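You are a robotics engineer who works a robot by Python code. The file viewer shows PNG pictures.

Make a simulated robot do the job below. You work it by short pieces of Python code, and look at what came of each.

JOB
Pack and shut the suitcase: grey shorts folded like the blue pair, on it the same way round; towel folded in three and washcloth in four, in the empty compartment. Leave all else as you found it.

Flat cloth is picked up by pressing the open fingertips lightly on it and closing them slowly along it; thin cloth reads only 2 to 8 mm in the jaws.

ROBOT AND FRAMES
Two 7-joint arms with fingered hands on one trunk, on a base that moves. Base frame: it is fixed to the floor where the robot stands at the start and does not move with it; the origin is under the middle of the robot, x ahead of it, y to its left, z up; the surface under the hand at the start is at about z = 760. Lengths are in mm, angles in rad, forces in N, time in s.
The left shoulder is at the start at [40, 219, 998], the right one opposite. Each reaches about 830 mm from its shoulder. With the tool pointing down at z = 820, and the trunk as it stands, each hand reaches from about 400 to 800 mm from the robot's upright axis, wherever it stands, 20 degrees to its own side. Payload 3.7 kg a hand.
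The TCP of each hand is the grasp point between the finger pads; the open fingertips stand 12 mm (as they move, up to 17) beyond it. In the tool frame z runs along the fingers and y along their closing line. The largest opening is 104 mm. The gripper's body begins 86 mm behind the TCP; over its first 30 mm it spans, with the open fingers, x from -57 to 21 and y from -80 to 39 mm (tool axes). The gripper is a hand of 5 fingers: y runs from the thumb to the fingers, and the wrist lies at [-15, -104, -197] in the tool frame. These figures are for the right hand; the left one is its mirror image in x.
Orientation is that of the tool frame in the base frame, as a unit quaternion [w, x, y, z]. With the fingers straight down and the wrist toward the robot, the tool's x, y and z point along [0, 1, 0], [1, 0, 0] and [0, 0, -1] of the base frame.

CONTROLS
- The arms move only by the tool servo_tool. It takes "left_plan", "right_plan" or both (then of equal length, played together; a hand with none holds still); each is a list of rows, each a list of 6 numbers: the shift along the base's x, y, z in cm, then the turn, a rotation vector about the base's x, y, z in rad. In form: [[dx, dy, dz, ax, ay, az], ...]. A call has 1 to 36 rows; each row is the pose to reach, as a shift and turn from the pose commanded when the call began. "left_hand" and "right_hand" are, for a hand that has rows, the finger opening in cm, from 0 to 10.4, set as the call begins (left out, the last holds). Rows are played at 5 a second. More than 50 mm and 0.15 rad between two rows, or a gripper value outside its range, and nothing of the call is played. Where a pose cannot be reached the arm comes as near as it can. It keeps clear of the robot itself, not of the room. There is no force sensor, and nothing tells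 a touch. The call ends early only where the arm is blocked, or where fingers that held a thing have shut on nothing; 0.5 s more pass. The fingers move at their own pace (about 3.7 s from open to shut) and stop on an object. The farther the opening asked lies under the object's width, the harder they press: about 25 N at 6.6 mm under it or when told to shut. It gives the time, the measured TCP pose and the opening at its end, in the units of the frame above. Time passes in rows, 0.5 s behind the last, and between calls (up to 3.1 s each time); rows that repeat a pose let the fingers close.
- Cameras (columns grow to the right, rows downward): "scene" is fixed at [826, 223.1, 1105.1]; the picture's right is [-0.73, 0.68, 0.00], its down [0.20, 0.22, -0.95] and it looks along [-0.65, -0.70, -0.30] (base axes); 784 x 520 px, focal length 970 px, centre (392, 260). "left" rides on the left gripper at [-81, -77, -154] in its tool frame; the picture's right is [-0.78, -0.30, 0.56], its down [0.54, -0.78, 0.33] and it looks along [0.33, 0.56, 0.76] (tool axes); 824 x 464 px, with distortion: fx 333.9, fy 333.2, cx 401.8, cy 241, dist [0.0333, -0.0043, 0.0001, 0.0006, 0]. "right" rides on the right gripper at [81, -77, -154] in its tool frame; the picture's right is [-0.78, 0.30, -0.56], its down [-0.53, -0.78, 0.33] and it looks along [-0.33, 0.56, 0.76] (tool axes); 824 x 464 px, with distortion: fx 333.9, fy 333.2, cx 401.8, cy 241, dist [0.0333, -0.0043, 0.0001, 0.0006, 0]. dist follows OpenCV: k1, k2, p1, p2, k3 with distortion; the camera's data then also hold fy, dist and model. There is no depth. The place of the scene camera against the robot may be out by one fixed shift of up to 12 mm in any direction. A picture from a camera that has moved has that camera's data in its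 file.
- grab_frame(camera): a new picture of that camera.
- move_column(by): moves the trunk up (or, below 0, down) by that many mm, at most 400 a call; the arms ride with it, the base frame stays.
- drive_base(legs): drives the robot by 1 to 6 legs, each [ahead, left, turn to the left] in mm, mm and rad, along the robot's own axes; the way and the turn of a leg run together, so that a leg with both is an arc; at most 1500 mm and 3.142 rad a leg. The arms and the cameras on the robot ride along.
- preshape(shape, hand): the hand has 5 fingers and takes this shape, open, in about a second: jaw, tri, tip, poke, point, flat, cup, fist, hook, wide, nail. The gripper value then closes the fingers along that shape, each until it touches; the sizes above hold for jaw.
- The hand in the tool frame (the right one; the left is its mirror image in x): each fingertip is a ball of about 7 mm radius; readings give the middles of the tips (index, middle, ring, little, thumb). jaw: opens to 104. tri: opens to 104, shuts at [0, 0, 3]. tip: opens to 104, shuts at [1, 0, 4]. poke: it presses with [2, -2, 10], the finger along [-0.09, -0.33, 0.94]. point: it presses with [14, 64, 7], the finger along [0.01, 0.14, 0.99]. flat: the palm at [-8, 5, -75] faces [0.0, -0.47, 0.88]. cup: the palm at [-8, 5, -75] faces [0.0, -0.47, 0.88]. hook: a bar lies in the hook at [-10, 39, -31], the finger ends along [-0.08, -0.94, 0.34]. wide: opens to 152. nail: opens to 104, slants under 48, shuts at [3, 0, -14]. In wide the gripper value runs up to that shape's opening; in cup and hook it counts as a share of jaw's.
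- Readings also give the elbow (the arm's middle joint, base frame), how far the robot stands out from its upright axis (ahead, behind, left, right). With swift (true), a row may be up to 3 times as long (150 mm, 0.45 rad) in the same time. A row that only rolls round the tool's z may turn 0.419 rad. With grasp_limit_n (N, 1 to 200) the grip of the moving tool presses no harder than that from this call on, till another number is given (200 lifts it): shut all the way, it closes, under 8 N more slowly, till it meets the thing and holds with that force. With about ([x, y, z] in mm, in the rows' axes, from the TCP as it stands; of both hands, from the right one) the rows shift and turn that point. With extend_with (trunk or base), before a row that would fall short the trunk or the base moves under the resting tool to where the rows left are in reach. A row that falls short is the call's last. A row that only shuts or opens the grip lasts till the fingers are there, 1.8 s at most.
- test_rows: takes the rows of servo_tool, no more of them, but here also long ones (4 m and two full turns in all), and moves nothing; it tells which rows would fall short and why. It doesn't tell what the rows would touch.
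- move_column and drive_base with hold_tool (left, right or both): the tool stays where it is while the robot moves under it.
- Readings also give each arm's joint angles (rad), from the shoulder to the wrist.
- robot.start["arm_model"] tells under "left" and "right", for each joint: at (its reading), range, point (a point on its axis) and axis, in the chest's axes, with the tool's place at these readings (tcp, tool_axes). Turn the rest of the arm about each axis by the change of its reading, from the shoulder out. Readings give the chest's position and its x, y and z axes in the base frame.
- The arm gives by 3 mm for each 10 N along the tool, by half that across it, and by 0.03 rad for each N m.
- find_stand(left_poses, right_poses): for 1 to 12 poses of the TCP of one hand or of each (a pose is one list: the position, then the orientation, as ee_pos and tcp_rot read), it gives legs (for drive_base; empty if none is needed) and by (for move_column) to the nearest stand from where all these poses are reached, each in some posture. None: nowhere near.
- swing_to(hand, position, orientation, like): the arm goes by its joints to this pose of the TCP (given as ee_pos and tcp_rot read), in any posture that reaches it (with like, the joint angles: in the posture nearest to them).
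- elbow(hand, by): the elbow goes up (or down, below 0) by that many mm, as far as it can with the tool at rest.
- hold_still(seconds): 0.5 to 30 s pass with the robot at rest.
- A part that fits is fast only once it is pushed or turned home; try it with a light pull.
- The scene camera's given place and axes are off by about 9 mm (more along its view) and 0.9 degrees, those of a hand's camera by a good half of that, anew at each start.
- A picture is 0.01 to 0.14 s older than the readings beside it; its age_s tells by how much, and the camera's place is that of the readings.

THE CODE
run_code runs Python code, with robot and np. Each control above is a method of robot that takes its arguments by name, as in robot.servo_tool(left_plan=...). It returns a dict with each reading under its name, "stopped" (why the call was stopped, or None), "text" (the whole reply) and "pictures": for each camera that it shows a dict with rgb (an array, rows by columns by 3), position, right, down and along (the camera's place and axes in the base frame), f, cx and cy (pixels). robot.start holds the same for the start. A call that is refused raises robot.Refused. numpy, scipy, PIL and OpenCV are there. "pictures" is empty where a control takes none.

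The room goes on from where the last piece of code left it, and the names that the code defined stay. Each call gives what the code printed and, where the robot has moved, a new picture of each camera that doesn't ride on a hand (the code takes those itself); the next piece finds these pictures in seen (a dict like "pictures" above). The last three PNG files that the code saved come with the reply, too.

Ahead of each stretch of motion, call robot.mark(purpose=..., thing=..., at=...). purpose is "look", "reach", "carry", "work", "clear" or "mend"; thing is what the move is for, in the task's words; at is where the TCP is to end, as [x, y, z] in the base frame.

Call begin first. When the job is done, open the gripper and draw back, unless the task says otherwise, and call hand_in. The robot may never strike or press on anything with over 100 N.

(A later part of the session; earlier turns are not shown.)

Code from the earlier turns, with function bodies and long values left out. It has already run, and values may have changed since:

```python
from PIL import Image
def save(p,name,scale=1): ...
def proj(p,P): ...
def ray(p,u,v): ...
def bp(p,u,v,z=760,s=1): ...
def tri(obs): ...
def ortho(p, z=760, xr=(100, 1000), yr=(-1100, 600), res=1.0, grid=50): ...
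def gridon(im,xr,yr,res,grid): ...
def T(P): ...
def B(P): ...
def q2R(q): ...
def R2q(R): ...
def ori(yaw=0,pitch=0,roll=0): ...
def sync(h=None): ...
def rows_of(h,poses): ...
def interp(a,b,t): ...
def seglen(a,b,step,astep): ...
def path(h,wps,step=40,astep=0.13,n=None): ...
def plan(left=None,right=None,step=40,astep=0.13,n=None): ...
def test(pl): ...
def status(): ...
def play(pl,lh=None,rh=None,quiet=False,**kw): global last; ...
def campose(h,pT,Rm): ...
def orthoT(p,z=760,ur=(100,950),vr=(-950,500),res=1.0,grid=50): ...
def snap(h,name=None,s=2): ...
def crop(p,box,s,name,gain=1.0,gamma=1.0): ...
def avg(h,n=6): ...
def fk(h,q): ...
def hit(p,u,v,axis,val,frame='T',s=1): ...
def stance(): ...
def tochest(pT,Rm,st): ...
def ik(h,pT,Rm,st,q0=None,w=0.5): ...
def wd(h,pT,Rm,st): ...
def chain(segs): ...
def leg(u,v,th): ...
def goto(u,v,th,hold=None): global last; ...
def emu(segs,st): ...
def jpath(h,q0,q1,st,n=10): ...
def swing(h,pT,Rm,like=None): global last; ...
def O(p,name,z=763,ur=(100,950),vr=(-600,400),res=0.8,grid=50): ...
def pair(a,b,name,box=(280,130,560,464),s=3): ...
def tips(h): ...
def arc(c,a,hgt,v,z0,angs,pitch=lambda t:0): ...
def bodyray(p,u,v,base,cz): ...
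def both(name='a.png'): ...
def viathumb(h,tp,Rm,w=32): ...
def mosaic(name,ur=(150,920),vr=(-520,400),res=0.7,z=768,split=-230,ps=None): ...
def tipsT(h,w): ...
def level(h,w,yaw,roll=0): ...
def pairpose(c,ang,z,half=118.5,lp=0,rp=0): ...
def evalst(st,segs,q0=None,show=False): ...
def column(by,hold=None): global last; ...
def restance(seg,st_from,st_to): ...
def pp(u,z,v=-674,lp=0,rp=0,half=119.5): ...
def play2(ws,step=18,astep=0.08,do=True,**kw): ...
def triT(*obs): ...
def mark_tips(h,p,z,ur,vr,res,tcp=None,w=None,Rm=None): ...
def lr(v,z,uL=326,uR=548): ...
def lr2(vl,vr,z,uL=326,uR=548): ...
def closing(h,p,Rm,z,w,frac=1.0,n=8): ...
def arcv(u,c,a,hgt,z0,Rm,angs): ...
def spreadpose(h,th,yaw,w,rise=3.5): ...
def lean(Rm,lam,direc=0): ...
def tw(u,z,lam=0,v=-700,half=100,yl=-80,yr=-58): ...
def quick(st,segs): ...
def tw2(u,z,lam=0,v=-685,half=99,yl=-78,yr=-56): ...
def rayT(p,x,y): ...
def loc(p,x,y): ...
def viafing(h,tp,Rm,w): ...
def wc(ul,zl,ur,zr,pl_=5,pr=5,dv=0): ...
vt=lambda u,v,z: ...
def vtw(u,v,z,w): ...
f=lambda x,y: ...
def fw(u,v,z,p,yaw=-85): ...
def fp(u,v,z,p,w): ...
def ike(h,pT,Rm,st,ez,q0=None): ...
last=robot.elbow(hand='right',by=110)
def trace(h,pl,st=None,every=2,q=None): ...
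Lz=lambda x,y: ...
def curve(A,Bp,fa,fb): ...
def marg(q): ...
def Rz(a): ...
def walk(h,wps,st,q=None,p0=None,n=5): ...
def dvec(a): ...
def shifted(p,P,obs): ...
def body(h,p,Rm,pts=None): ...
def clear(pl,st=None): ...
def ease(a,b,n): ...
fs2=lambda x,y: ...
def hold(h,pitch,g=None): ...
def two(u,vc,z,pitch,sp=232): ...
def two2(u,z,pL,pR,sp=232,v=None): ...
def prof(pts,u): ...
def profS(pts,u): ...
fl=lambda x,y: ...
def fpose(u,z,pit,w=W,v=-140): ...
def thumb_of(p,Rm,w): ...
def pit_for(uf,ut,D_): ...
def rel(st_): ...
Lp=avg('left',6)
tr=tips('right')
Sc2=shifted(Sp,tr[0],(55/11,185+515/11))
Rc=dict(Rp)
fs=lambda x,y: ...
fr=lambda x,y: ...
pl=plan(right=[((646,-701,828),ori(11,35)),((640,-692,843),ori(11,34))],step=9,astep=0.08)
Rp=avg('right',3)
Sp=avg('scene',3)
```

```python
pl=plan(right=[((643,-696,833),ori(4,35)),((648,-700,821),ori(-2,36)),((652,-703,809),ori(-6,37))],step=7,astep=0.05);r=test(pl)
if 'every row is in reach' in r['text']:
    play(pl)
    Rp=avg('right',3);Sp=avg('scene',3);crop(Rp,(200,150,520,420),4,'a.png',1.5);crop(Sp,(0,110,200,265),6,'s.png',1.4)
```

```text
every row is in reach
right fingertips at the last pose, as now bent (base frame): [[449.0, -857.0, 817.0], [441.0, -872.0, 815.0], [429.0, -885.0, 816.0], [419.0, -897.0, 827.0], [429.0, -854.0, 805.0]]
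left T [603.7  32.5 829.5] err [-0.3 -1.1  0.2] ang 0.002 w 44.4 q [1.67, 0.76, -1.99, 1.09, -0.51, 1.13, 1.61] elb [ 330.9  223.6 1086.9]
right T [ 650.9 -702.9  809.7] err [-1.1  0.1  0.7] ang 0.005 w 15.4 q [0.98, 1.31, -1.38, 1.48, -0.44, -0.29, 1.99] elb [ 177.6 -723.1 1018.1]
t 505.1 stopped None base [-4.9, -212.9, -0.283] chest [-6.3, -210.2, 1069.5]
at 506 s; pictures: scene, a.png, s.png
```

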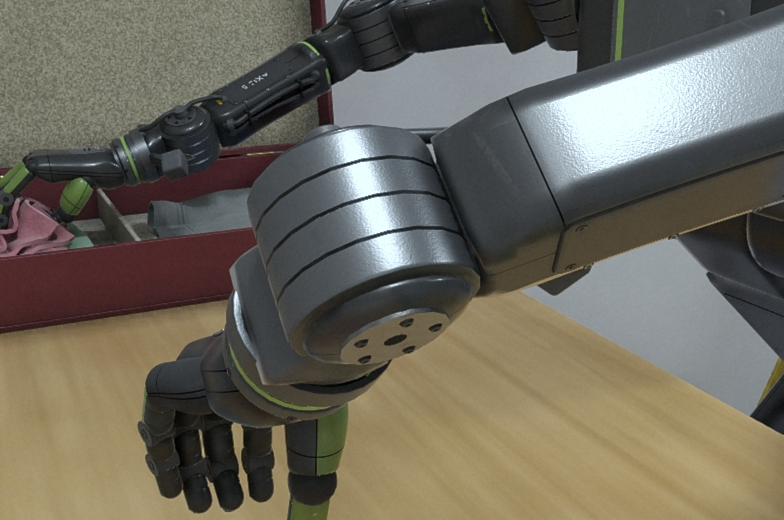

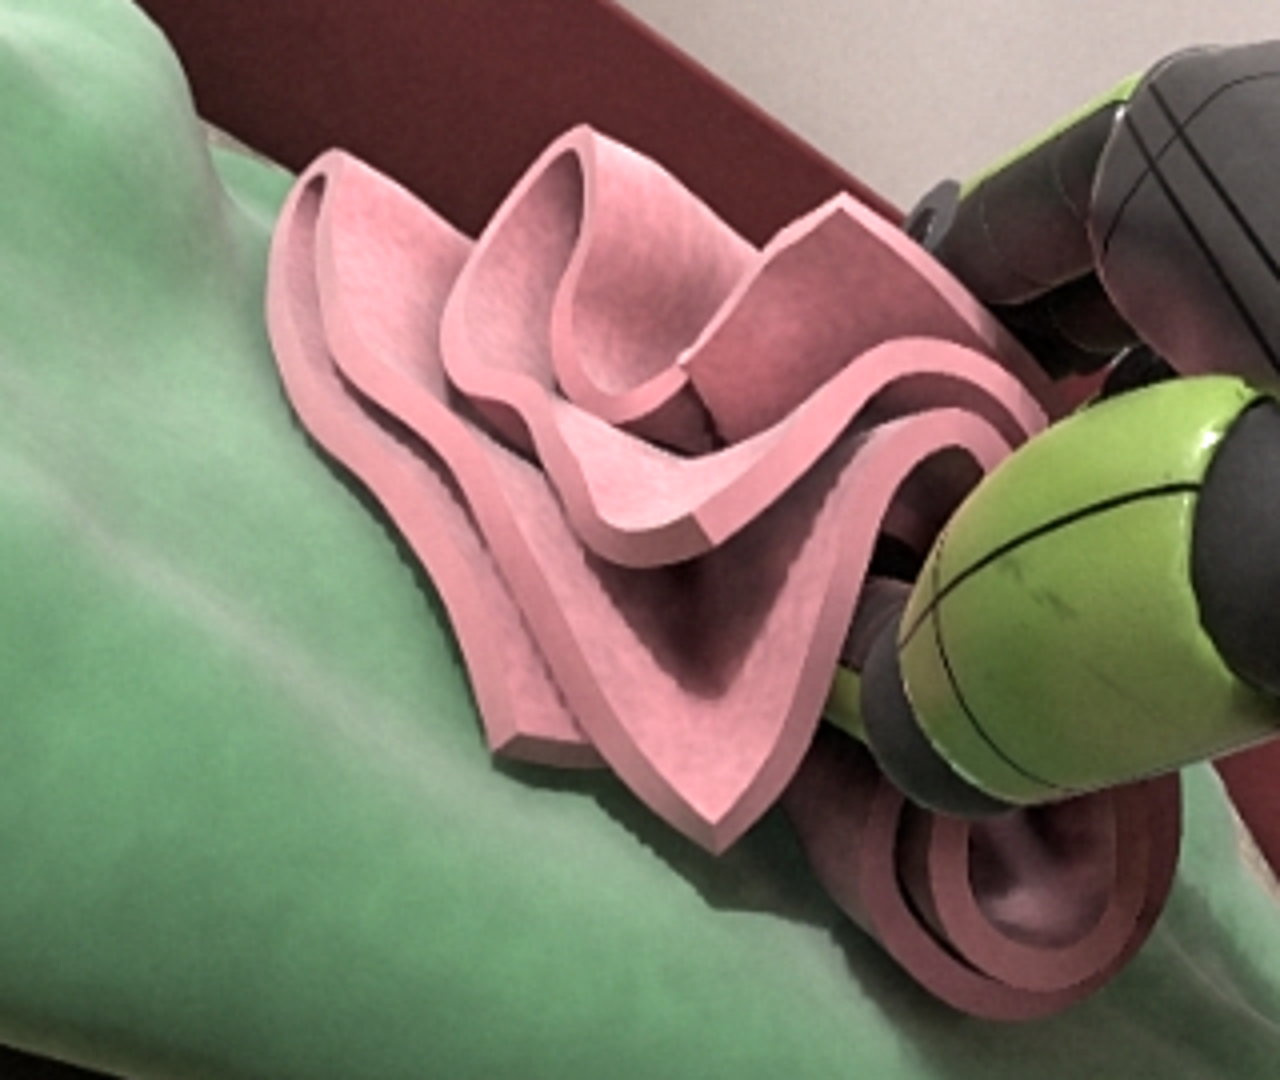

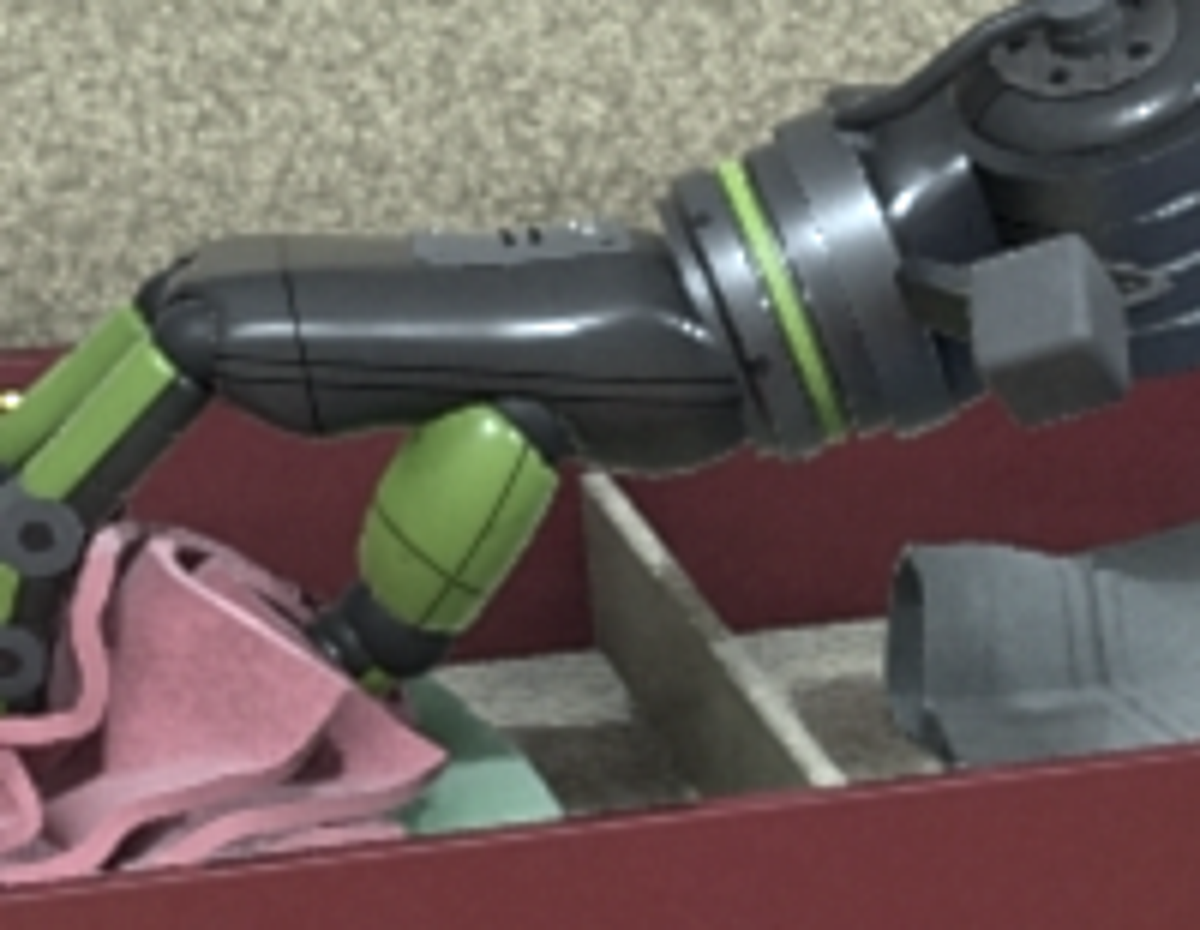

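```python
rows=[]
for i,(w,pit,uf,zf) in enumerate(((12,35,664,820),(17,32,664,822),(23,28,663,823),(28,25,662,823),(34,22,661,823),(39,20,660,823),(45,18,659,823),(50,16,657,823),(56,14,655,823),(56,12,650,823))):
    Rm=ori(-6+0.6*(i+1),pit);p=np.array(viafing('right',[uf,-704-i*0.6,zf],Rm,w));rows.append((B(p),Rm));print(thumb_of(p,Rm,w).round())
pl={'right':rows};r=test(pl);trace('right',pl,every=9)
if 'every row is in reach' in r['text']:
    robot.mark(purpose='clear',thing='washcloth',at=rows[-1][0].tolist())
    play(pl,rh=56);print(tips('right').round())
    Rp=avg('right',3);Sp=avg('scene',3);crop(Rp,(170,130,530,430),3.6,'a.png',1.5);crop(Sp,(0,110,200,265),6,'s.png',1.4)
```

```text
[ 642. -702.  805.]
[ 637. -702.  805.]
[ 629. -703.  806.]
[ 623. -703.  805.]
[ 615. -704.  805.]
[ 609. -705.  805.]
[ 602. -706.  805.]
[ 594. -707.  806.]
[ 586. -708.  806.]
[ 580. -709.  809.]
every row is in reach
right fingertips at the last pose, as now bent (base frame): [[413.0, -851.0, 820.0], [406.0, -867.0, 818.0], [397.0, -881.0, 821.0], [393.0, -896.0, 834.0], [389.0, -850.0, 817.0]]
0 [1.08, 1.32, -1.47, 1.48, -0.3, -0.26, 1.87] 0.0 elb [ 181. -725. 1027.] tcp [ 651. -703.  815.]
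9 [2.03, 1.24, -2.48, 1.41, 1.67, -0.29, 0.17] 0.0 elb [ 203. -719. 1108.] tcp [ 615. -709.  819.]
left T [604.   32.5 829.3] err [ 0.  -1.1  0. ] ang 0.002 w 44.4 q [1.67, 0.77, -1.99, 1.09, -0.52, 1.13, 1.62] elb [ 330.9  223.6 1086.9]
right T [ 614.9 -709.5  817.9] err [ 0.3 -0.1 -1.1] ang 0.003 w 57.1 q [2.06, 1.23, -2.51, 1.41, 1.7, -0.28, 0.15] elb [ 201.6 -717.3 1109.9]
t 509.2 stopped None base [-4.9, -212.9, -0.283] chest [-5.8, -210.5, 1069.2]
[[ 650. -703.  821.]
 [ 649. -720.  821.]
 [ 649. -737.  825.]
 [ 649. -751.  838.]
 [ 580. -710.  808.]]
at 509 s; pictures: scene, a.png, s.png
```

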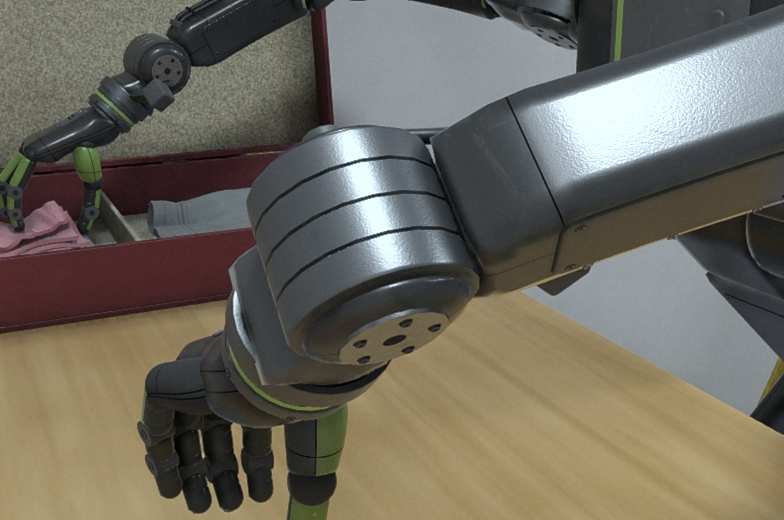

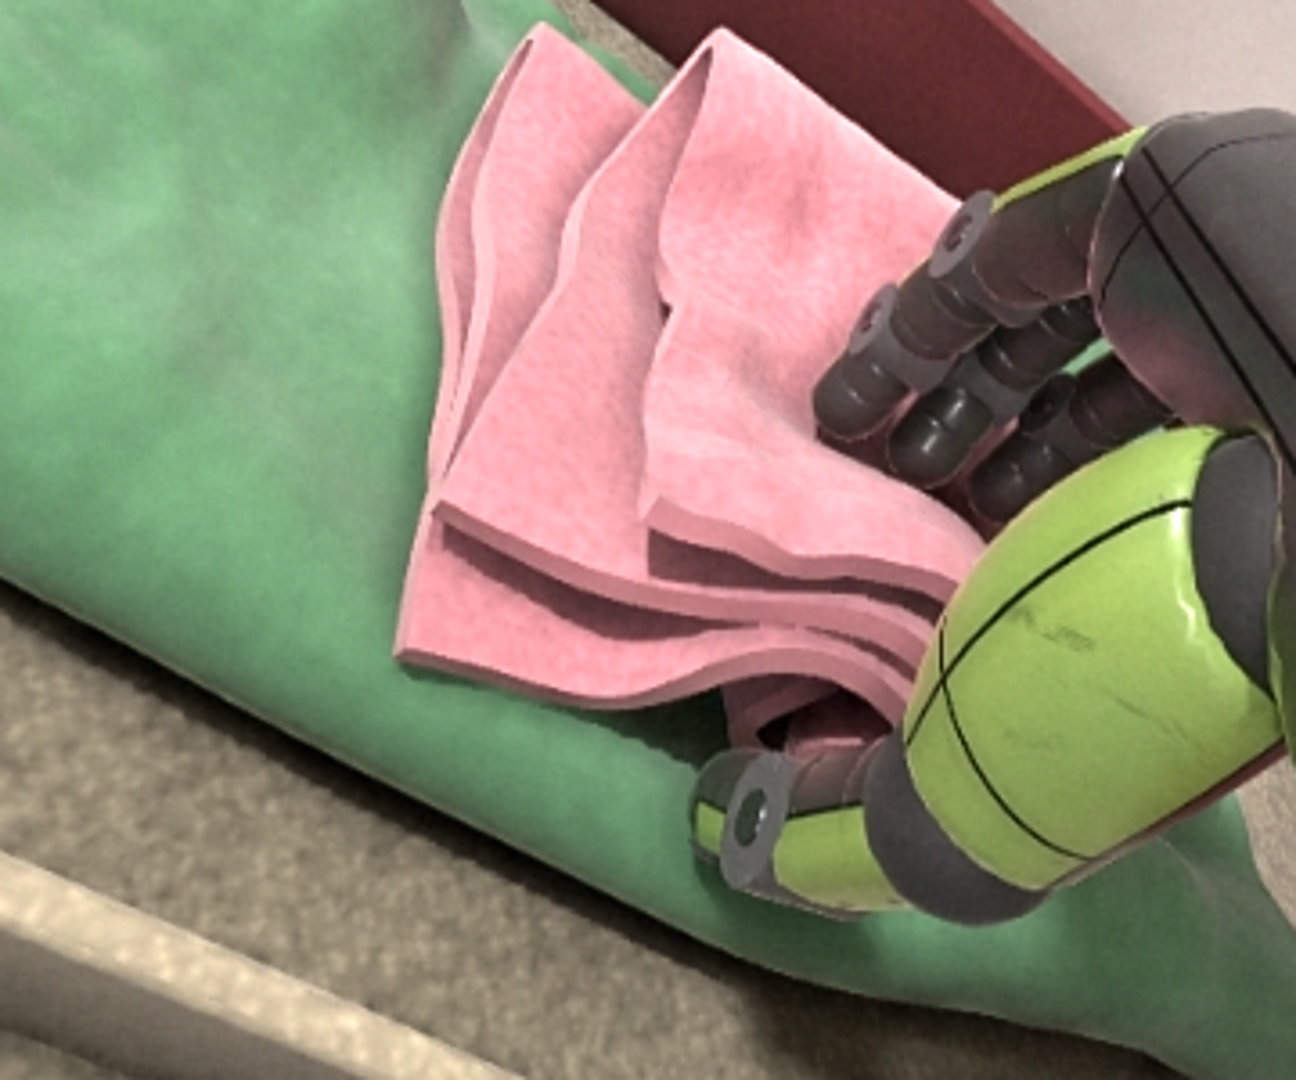

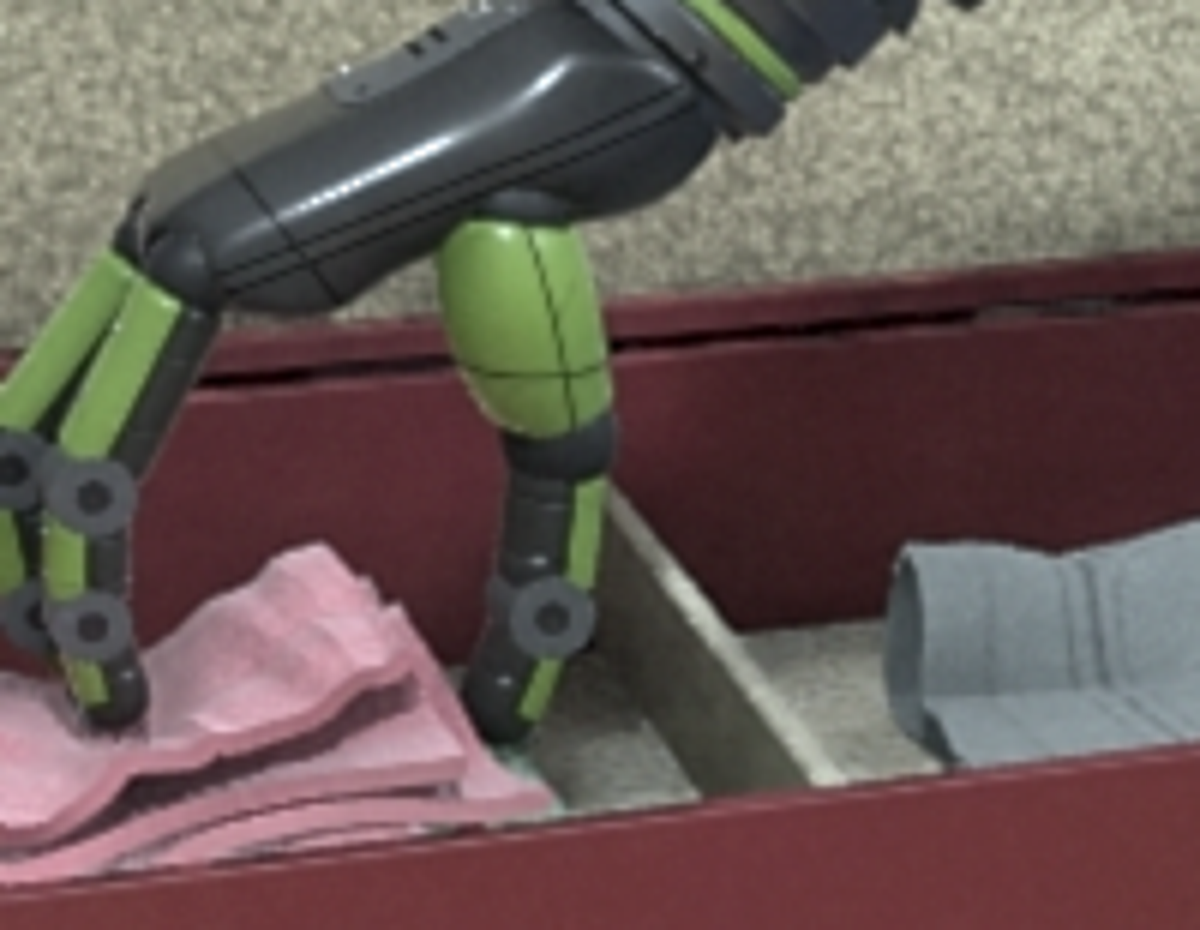

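```python
robot.mark(purpose='clear',thing='washcloth',at=B([640,-765,900]).tolist())
pl=plan(right=[((616,-715,855),ori(0,12)),((640,-765,900),ori(-5,8))],step=20,astep=0.08);r=test(pl);trace('right',pl,every=9)
if 'every row is in reach' in r['text']:
    play(pl)
    Rp=avg('right',4);Sp=avg('scene',3);save(Rp,'a.png',1.6);crop(Sp,(0,110,200,265),6,'s.png',1.4)
    Rc=dict(Rp);Rc['position']=np.array(Rp['position'])+q2R(last['right_tcp_rot'])@np.array([-3.5,-4,1.5])
    Image.fromarray(orthoT(Rc,805,(540,800),(-860,-540),0.28,20)).save('o.png')
```

```text
every row is in reach
right fingertips at the last pose, as now bent (base frame): [[438.0, -920.0, 901.0], [432.0, -936.0, 901.0], [425.0, -951.0, 905.0], [421.0, -965.0, 917.0], [370.0, -900.0, 892.0]]
0 [2.1, 1.24, -2.5, 1.41, 1.71, -0.33, 0.12] 0.0 elb [ 198. -720. 1114.] tcp [ 615. -712.  837.]
5 [2.08, 1.14, -2.36, 1.11, 1.98, -0.6, -0.11] 0.0 elb [ 225. -706. 1128.] tcp [ 640. -765.  900.]
left T [604.1  32.2 829.3] err [ 0.1 -1.4  0. ] ang 0.002 w 44.4 q [1.67, 0.77, -1.99, 1.1, -0.52, 1.13, 1.62] elb [ 330.9  223.6 1086.9]
right T [ 639.8 -764.8  899.1] err [-0.2  0.2 -0.9] ang 0.006 w 57.1 q [1.93, 1.2, -2.08, 1.11, 1.82, -0.69, -0.07] elb [ 218.7 -711.1 1107. ]
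t 510.8 stopped None base [-4.9, -212.9, -0.283] chest [-5.6, -210.8, 1069.4]
at 511 s; pictures: scene, a.png, s.png, o.png
```

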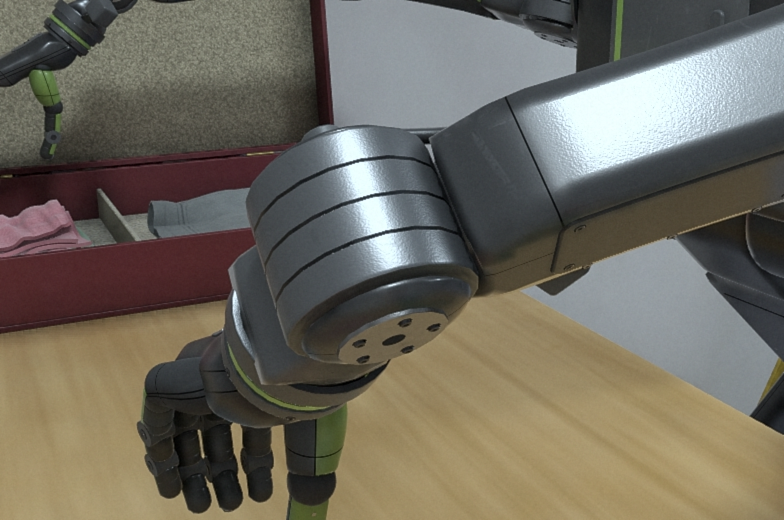

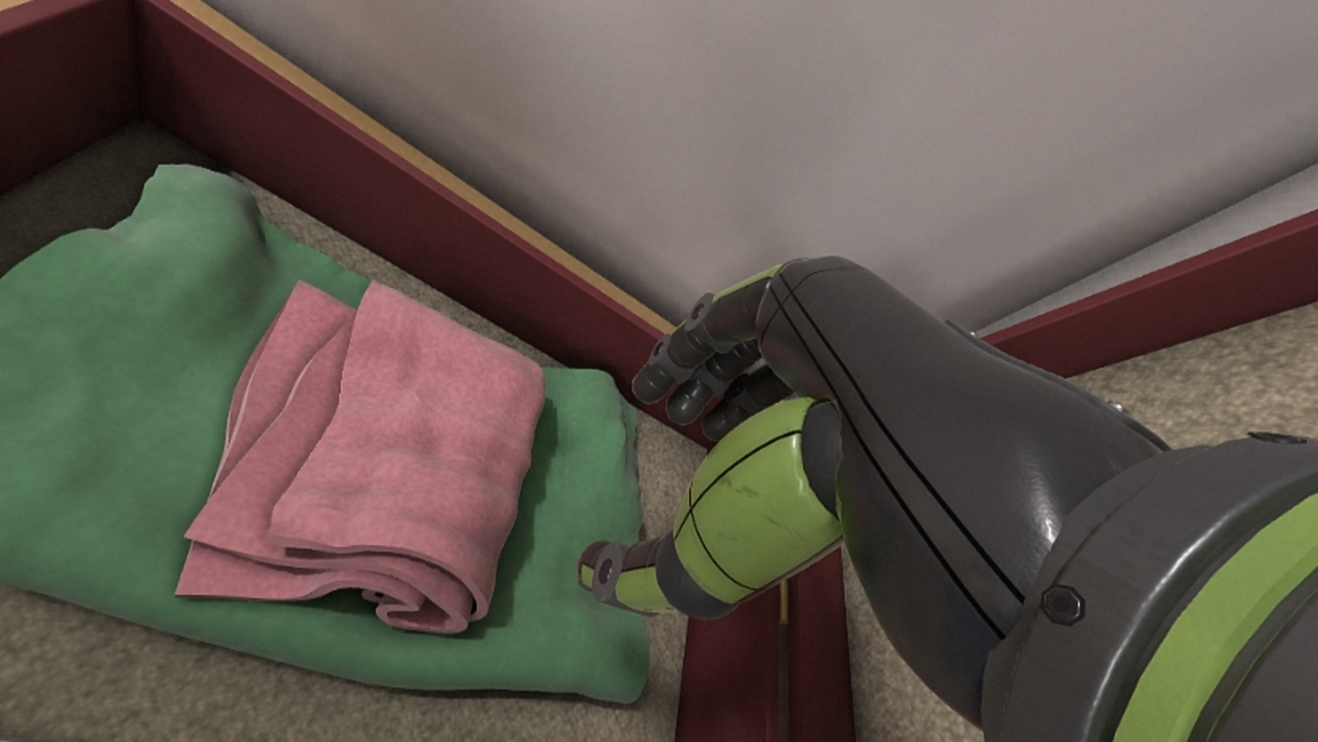

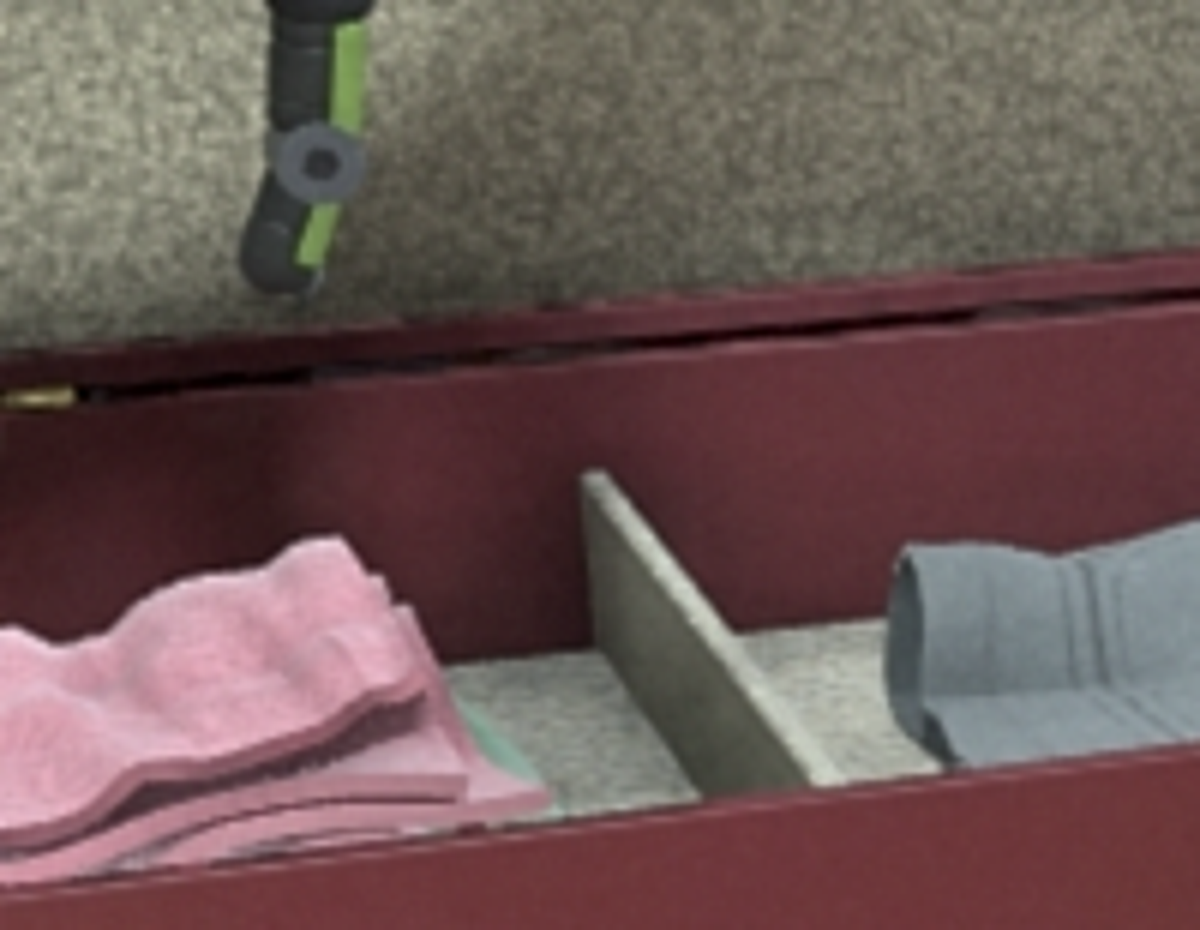

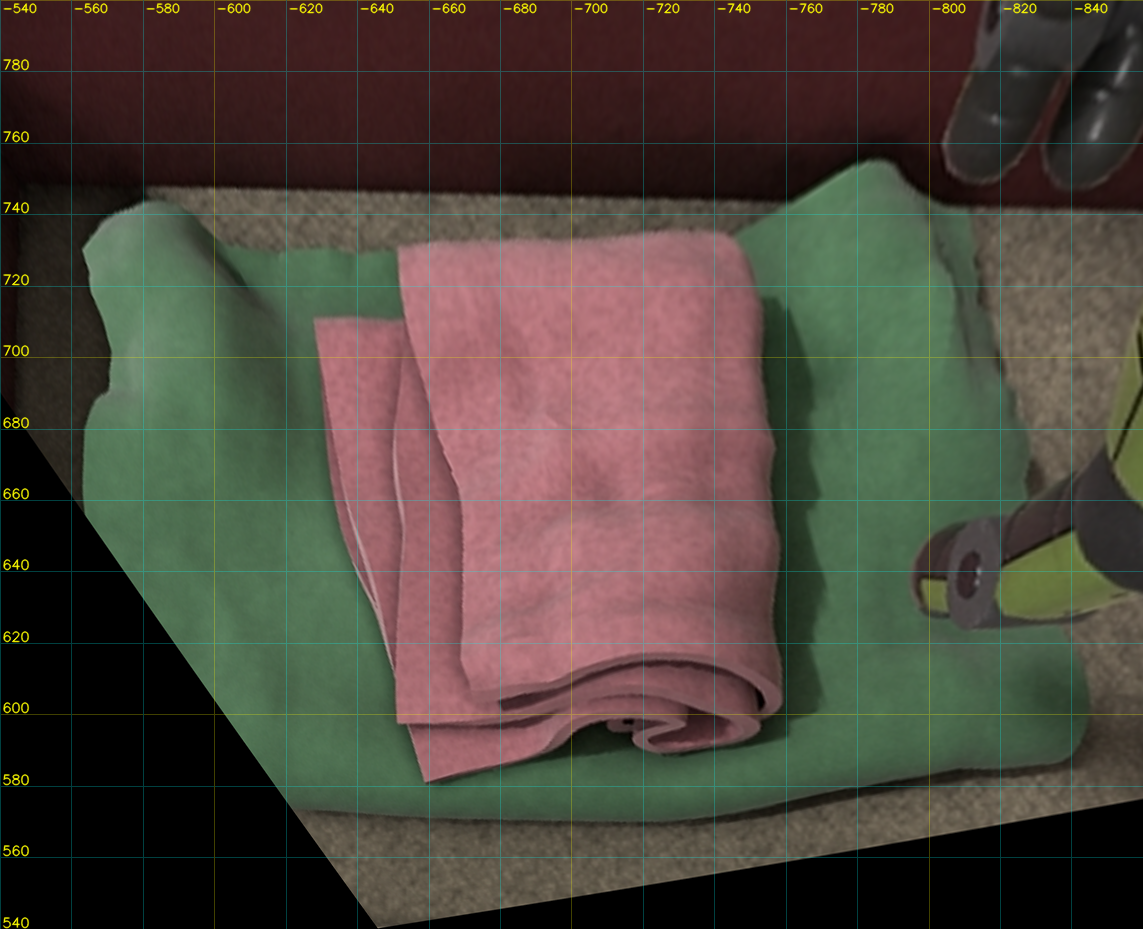

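```python
Rp=avg('right',8);Rv1=dict(Rp);Rv1['position']=np.array(Rp['position'])+q2R(last['right_tcp_rot'])@np.array([-3.5,-4,1.5])
crop(Rp,(190,320,330,410),9,'a.png',1.8);print(T(Rv1['position']))
for z in(795,802,810): print(z,[hit(Rv1,x/1.6,y/1.6,2,z).round().tolist() for x,y in((380,612),(420,630),(470,622),(425,608))])
print(hit(Sc2,335/6,110+540/6,1,-735))
```

```text
[ 545.2 -679.  1039.4]
795 [[595.0, -721.0, 795.0], [592.0, -738.0, 795.0], [601.0, -757.0, 795.0], [601.0, -737.0, 795.0]]
802 [[593.0, -720.0, 802.0], [591.0, -736.0, 802.0], [599.0, -754.0, 802.0], [599.0, -735.0, 802.0]]
810 [[591.0, -718.0, 810.0], [590.0, -734.0, 810.0], [597.0, -752.0, 810.0], [597.0, -733.0, 810.0]]
[ 601.4 -735.   841.5]
at 511 s; pictures: a.png
```

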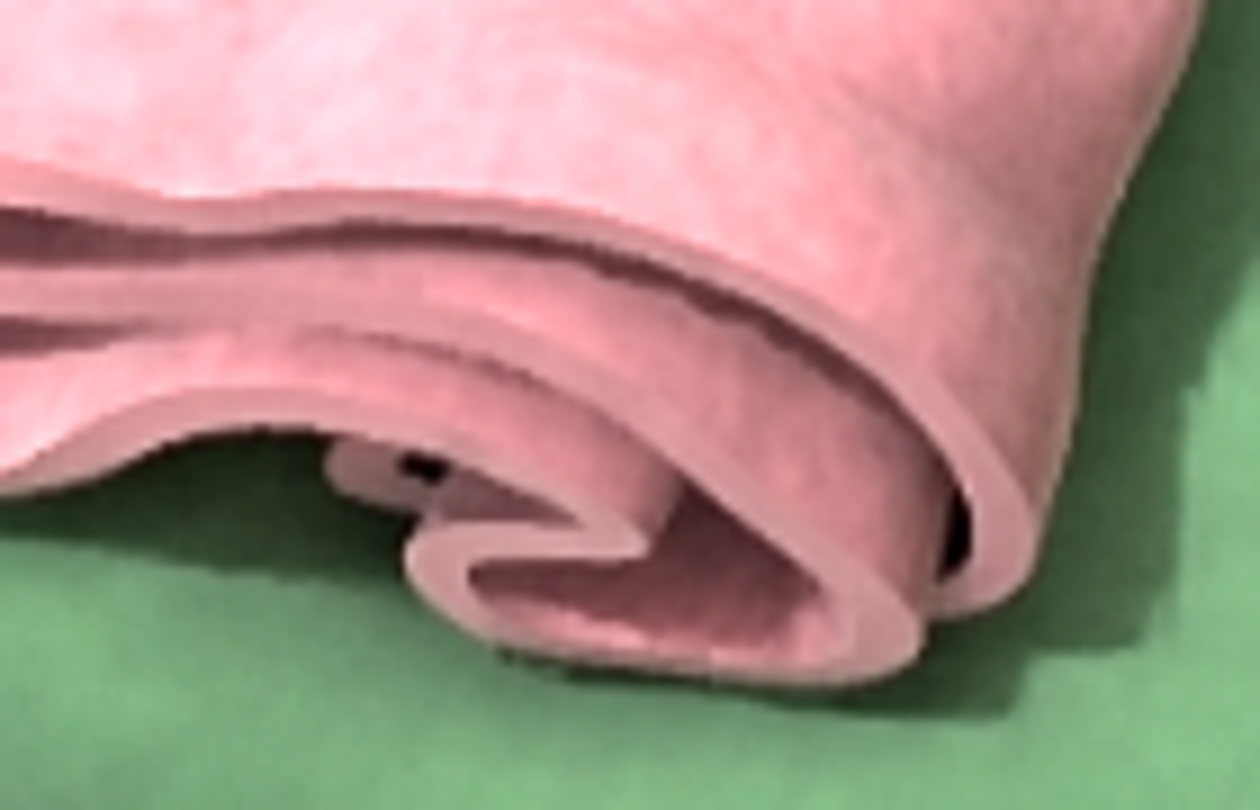

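```python
Sc3=shifted(Sp,[580,-710,808],(497/6,110+705/6))
a_=hit(Sc3,585/6,110+472/6,1,-888);print(a_,hit(Sc3,810/6,110+782/6,2,a_[2]),hit(Sc3,845/6,110+780/6,2,a_[2]))
W2=62
def tpose(u,v,z,pit,yaw=4,w=W2):
    Rm=ori(yaw,pit);return (np.array(viathumb('right',[u,v,z],Rm,w)),Rm)
wp=[tpose(585,-748,850,22),tpose(577,-741,818,33)]
for p,Rm in wp+[tpose(612,-741,807,40)]: print(p.round(),(p+T(Rm@np.array([0,W2/2+7.5,3.5]))).round())
pl=plan(right=wp+[tpose(612,-741,807,40),tpose(612,-785,812,40)],step=18,astep=0.09);test(pl);trace('right',pl,every=3)
```

```text
[ 529.6 -888.   812.4] [ 540.2 -612.4  812.4] [ 534.2 -610.8  812.4]
[ 619. -746.  867.] [ 656. -743.  878.]
[ 608. -739.  841.] [ 642. -736.  860.]
[ 639. -739.  834.] [ 671. -737.  856.]
every row is in reach
right fingertips at the last pose, as now bent (base frame): [[427.0, -930.0, 858.0], [424.0, -947.0, 858.0], [418.0, -963.0, 862.0], [409.0, -975.0, 873.0], [372.0, -924.0, 814.0]]
0 [1.9, 1.26, -2.08, 1.2, 1.83, -0.57, -0.11] 0.0 elb [ 203. -720. 1099.] tcp [ 634. -759.  890.]
3 [1.68, 1.42, -1.96, 1.38, 2.14, -0.24, -0.54] 0.0 elb [ 158. -734. 1071.] tcp [ 616. -744.  860.]
6 [0.48, 1.33, -0.7, 1.34, 2.85, -0.14, -1.48] 0.0 elb [ 148. -728.  999.] tcp [ 632. -739.  836.]
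9 [0.54, 1.26, -0.66, 1.12, 2.82, -0.32, -1.52] 0.0 elb [ 162. -721.  985.] tcp [ 639. -783.  839.]
at 511 s; pictures: scene
```

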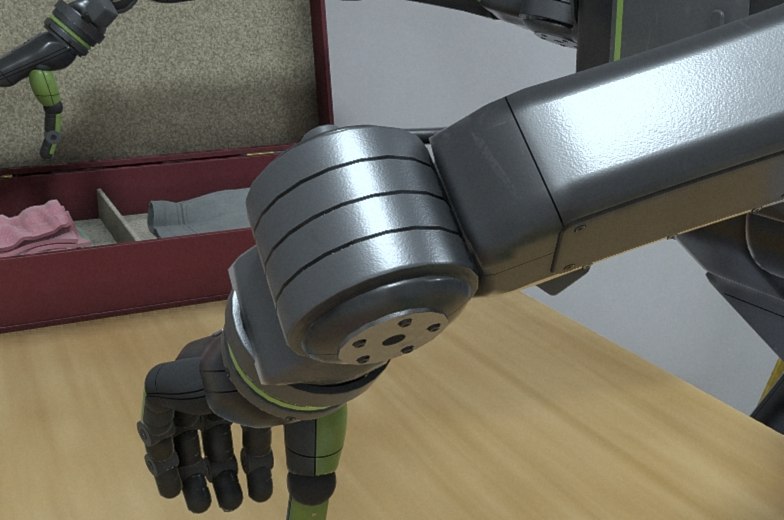

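```python
robot.mark(purpose='mend',thing='washcloth',at=B(tpose(612,-785,812,40)[0]).tolist())
pl=plan(right=[tpose(580,-748,850,22),tpose(573,-741,815,33)],step=16,astep=0.08);play(pl,rh=W2);print(tips('right').round())
Rp=avg('right',5);Rv2=dict(Rp);Rv2['position']=np.array(Rp['position'])+q2R(last['right_tcp_rot'])@np.array([-3.5,-4,1.5])
crop(Rp,(200,200,500,430),4.4,'a.png',1.8);Sp=avg('scene',3);crop(Sp,(0,110,200,265),6,'s.png',1.4)
print((proj(Rv2,B(tips('right')[4]))-[200,200])*4.4)
```

```text
left T [603.6  32.1 829.5] err [-0.4 -1.5  0.2] ang 0.002 w 44.4 q [1.67, 0.77, -1.98, 1.09, -0.53, 1.14, 1.62] elb [ 330.9  223.8 1084. ]
right T [ 603.3 -739.2  838.3] err [-0.3 -0.3 -0.2] ang 0.005 w 62.6 q [0.07, 1.13, 0.06, 1.45, 1.56, -0.47, -0.47] elb [ 121.4 -709.2  937. ]
t 514.7 stopped None base [-4.9, -212.9, -0.283] chest [-6.5, -210.9, 1069.1]
[[ 637. -730.  856.]
 [ 638. -747.  856.]
 [ 637. -765.  858.]
 [ 633. -779.  871.]
 [ 572. -742.  814.]]
[769.2 717.1]
at 515 s; pictures: scene, a.png, s.png
```

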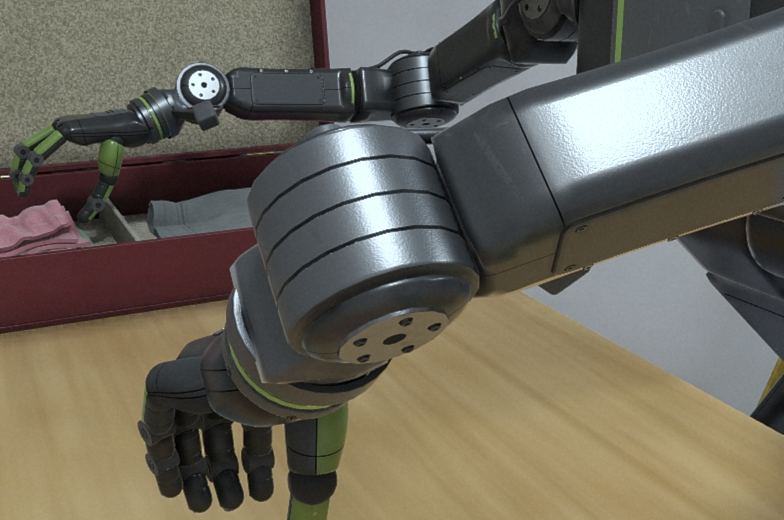

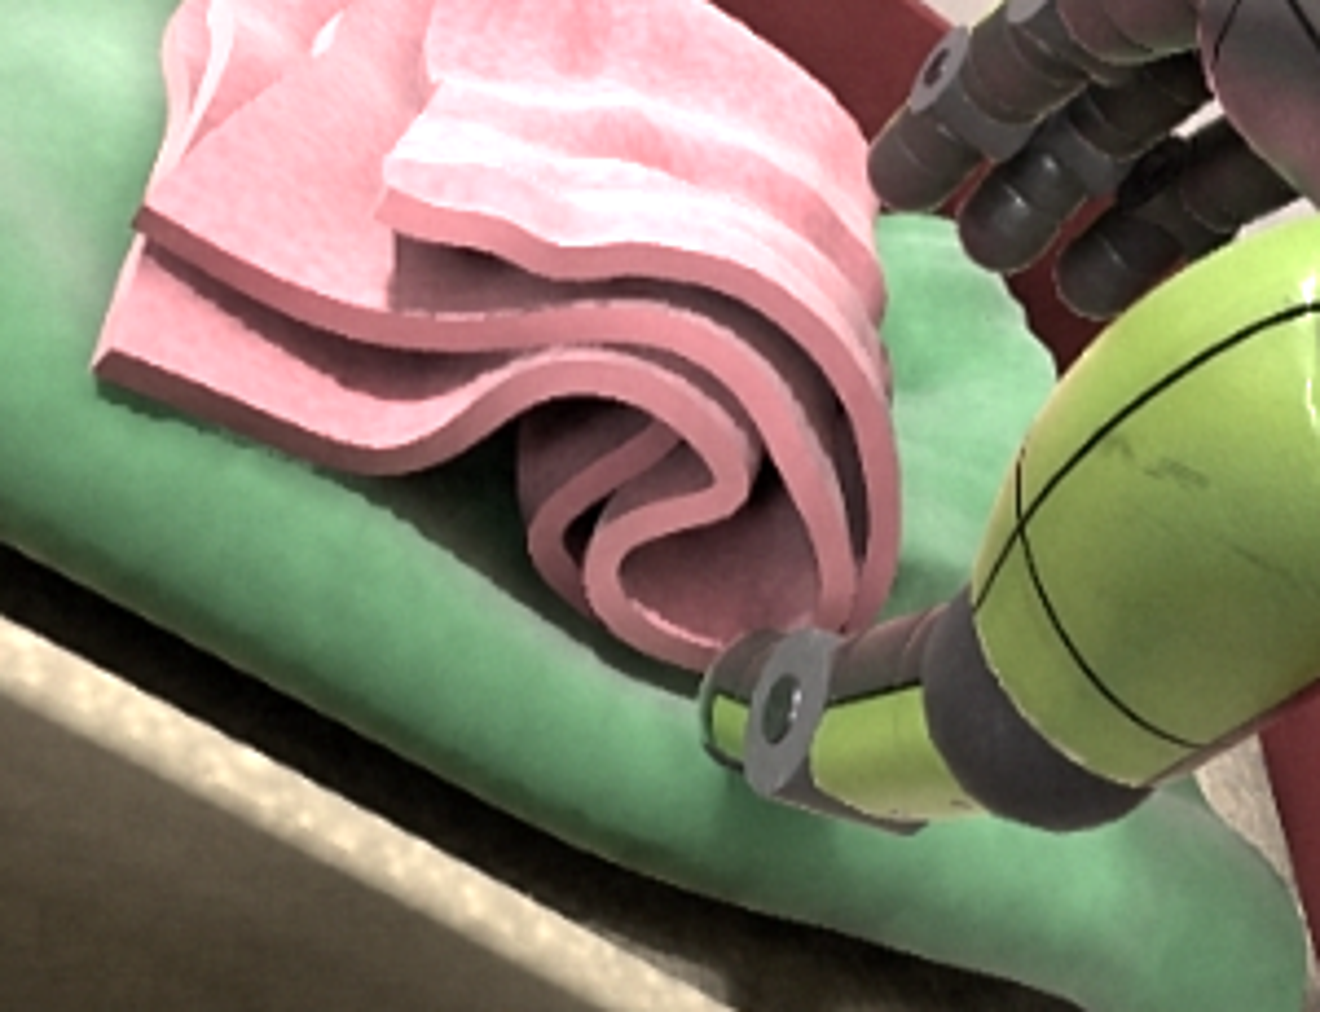

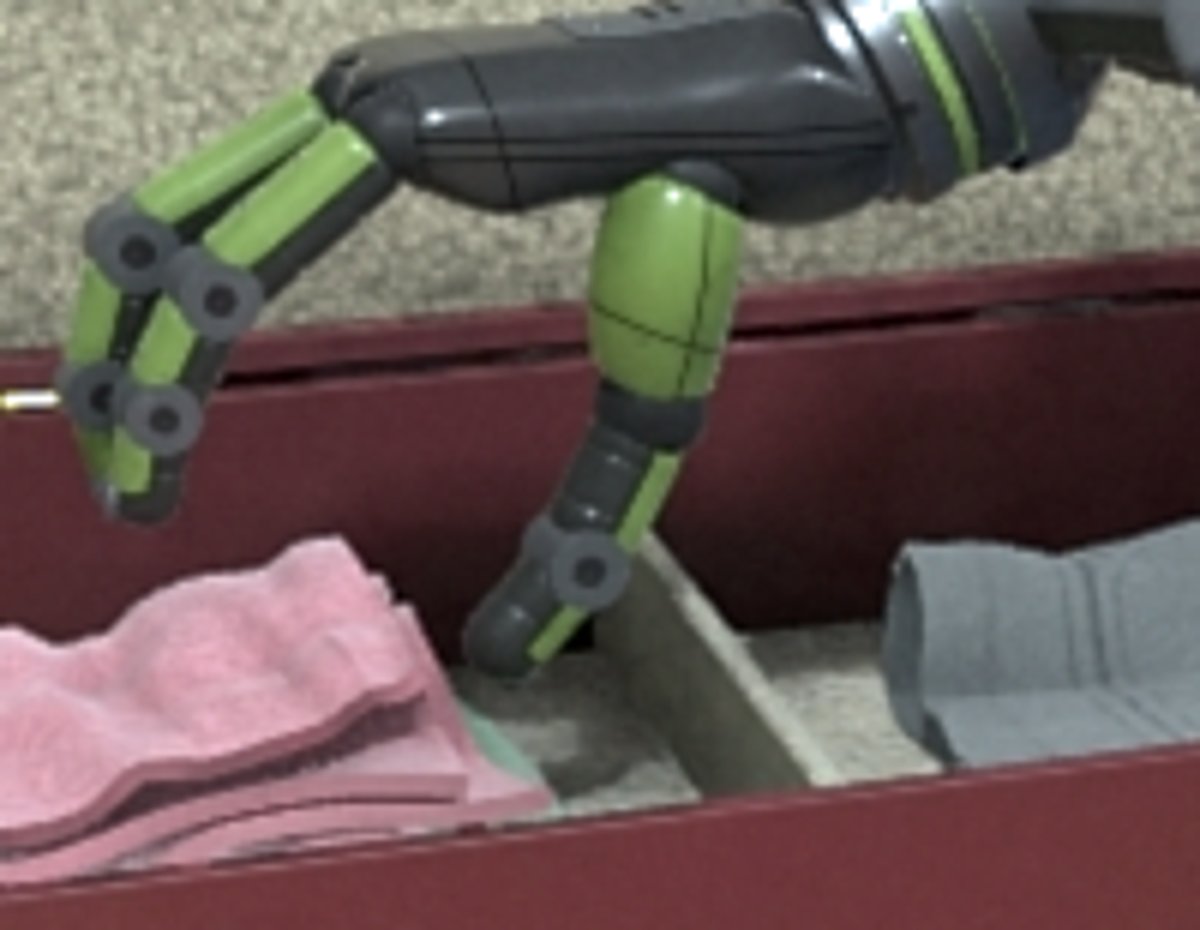

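```python
Rv2s=shifted(Rv2,tips('right')[4],(200+760/4.4,200+700/4.4));print(T(Rv2s['position']-Rv2['position']))
f1=lambda x,y:(Rv1,190+x/9,320+y/9);f2=lambda x,y:(Rv2,200+x/4.4,200+y/4.4)
for nm,o in dict(tip=(f1(650,545),f2(742,495)),left=(f1(408,560),f2(588,580)),right=(f1(918,635),f2(853,605)),arch=(f1(280,405),f2(590,385))).items():
    X,r_=triT(*o);print(nm,X.round(1),np.round(r_).tolist())
print([hit(Rv2s,200+x/4.4,200+y/4.4,0,594).round(1).tolist() for x,y in((742,495),(622,578),(820,600),(720,645),(745,580),(680,680))])
```

```text
[-1.2 -1.7 -0.4]
tip [ 593.3 -728.6  823.1] [[1.0, 0.0], [-1.0, -0.0]]
left [ 592.8 -720.   800.7] [[2.0, 1.0], [-2.0, -2.0]]
right [ 594.  -749.8  817.4] [[1.0, 1.0], [-1.0, -1.0]]
arch [ 594.4 -704.8  824.3] [[2.0, 1.0], [-1.0, -1.0]]
[[594.0, -731.5, 821.4], [594.0, -727.3, 801.2], [594.0, -749.4, 814.1], [594.0, -743.7, 799.9], [594.0, -739.8, 810.7], [594.0, -743.1, 791.6]]
at 515 s; pictures: none, as the robot has not moved
```

```python
wp=[tpose(584,-740.5,809,38),tpose(607,-740.5,807.5,40),tpose(611,-755,812,40),tpose(616,-772,812,40)]
pl=plan(right=wp,step=8,astep=0.05);r=test(pl);o=trace('right',pl,every=3)
if 'every row is in reach' in r['text'] and min(x[1][3][2] for x in o)>895:
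    play(pl);print(tips('right').round())
    Rp=avg('right',3);crop(Rp,(170,170,500,430),4,'a.png',1.8);Sp=avg('scene',3);crop(Sp,(0,110,200,265),6,'s.png',1.4)
```

```text
every row is in reach
right fingertips at the last pose, as now bent (base frame): [[437.0, -919.0, 861.0], [433.0, -936.0, 860.0], [427.0, -952.0, 864.0], [419.0, -965.0, 875.0], [377.0, -913.0, 812.0]]
0 [0.08, 1.07, 0.08, 1.43, 1.6, -0.44, -0.57] 0.0 elb [ 124. -703.  923.] tcp [ 608. -739.  837.]
3 [0.18, 0.98, 0.07, 1.35, 1.65, -0.45, -0.72] 0.0 elb [ 143. -688.  901.] tcp [ 629. -739.  835.]
6 [0.26, 0.95, 0.07, 1.25, 1.7, -0.51, -0.83] 0.0 elb [ 160. -683.  900.] tcp [ 639. -755.  839.]
8 [0.32, 0.94, 0.07, 1.17, 1.73, -0.56, -0.92] 0.0 elb [ 171. -680.  900.] tcp [ 643. -770.  839.]
left T [603.7  32.3 829.5] err [-0.2 -1.3  0.2] ang 0.002 w 44.4 q [1.67, 0.77, -1.98, 1.09, -0.53, 1.14, 1.62] elb [ 330.9  223.8 1085.2]
right T [ 643.1 -770.1  838.9] err [-0.4  0.  -0.1] ang 0.001 w 62.9 q [0.32, 0.94, 0.08, 1.17, 1.73, -0.56, -0.92] elb [ 169.1 -679.8  900.1]
t 516.7 stopped None base [-4.9, -212.9, -0.283] chest [-6.2, -210.8, 1069.2]
[[ 674. -761.  861.]
 [ 676. -778.  860.]
 [ 674. -796.  863.]
 [ 669. -810.  875.]
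 [ 615. -773.  811.]]
at 517 s; pictures: scene, a.png, s.png
```

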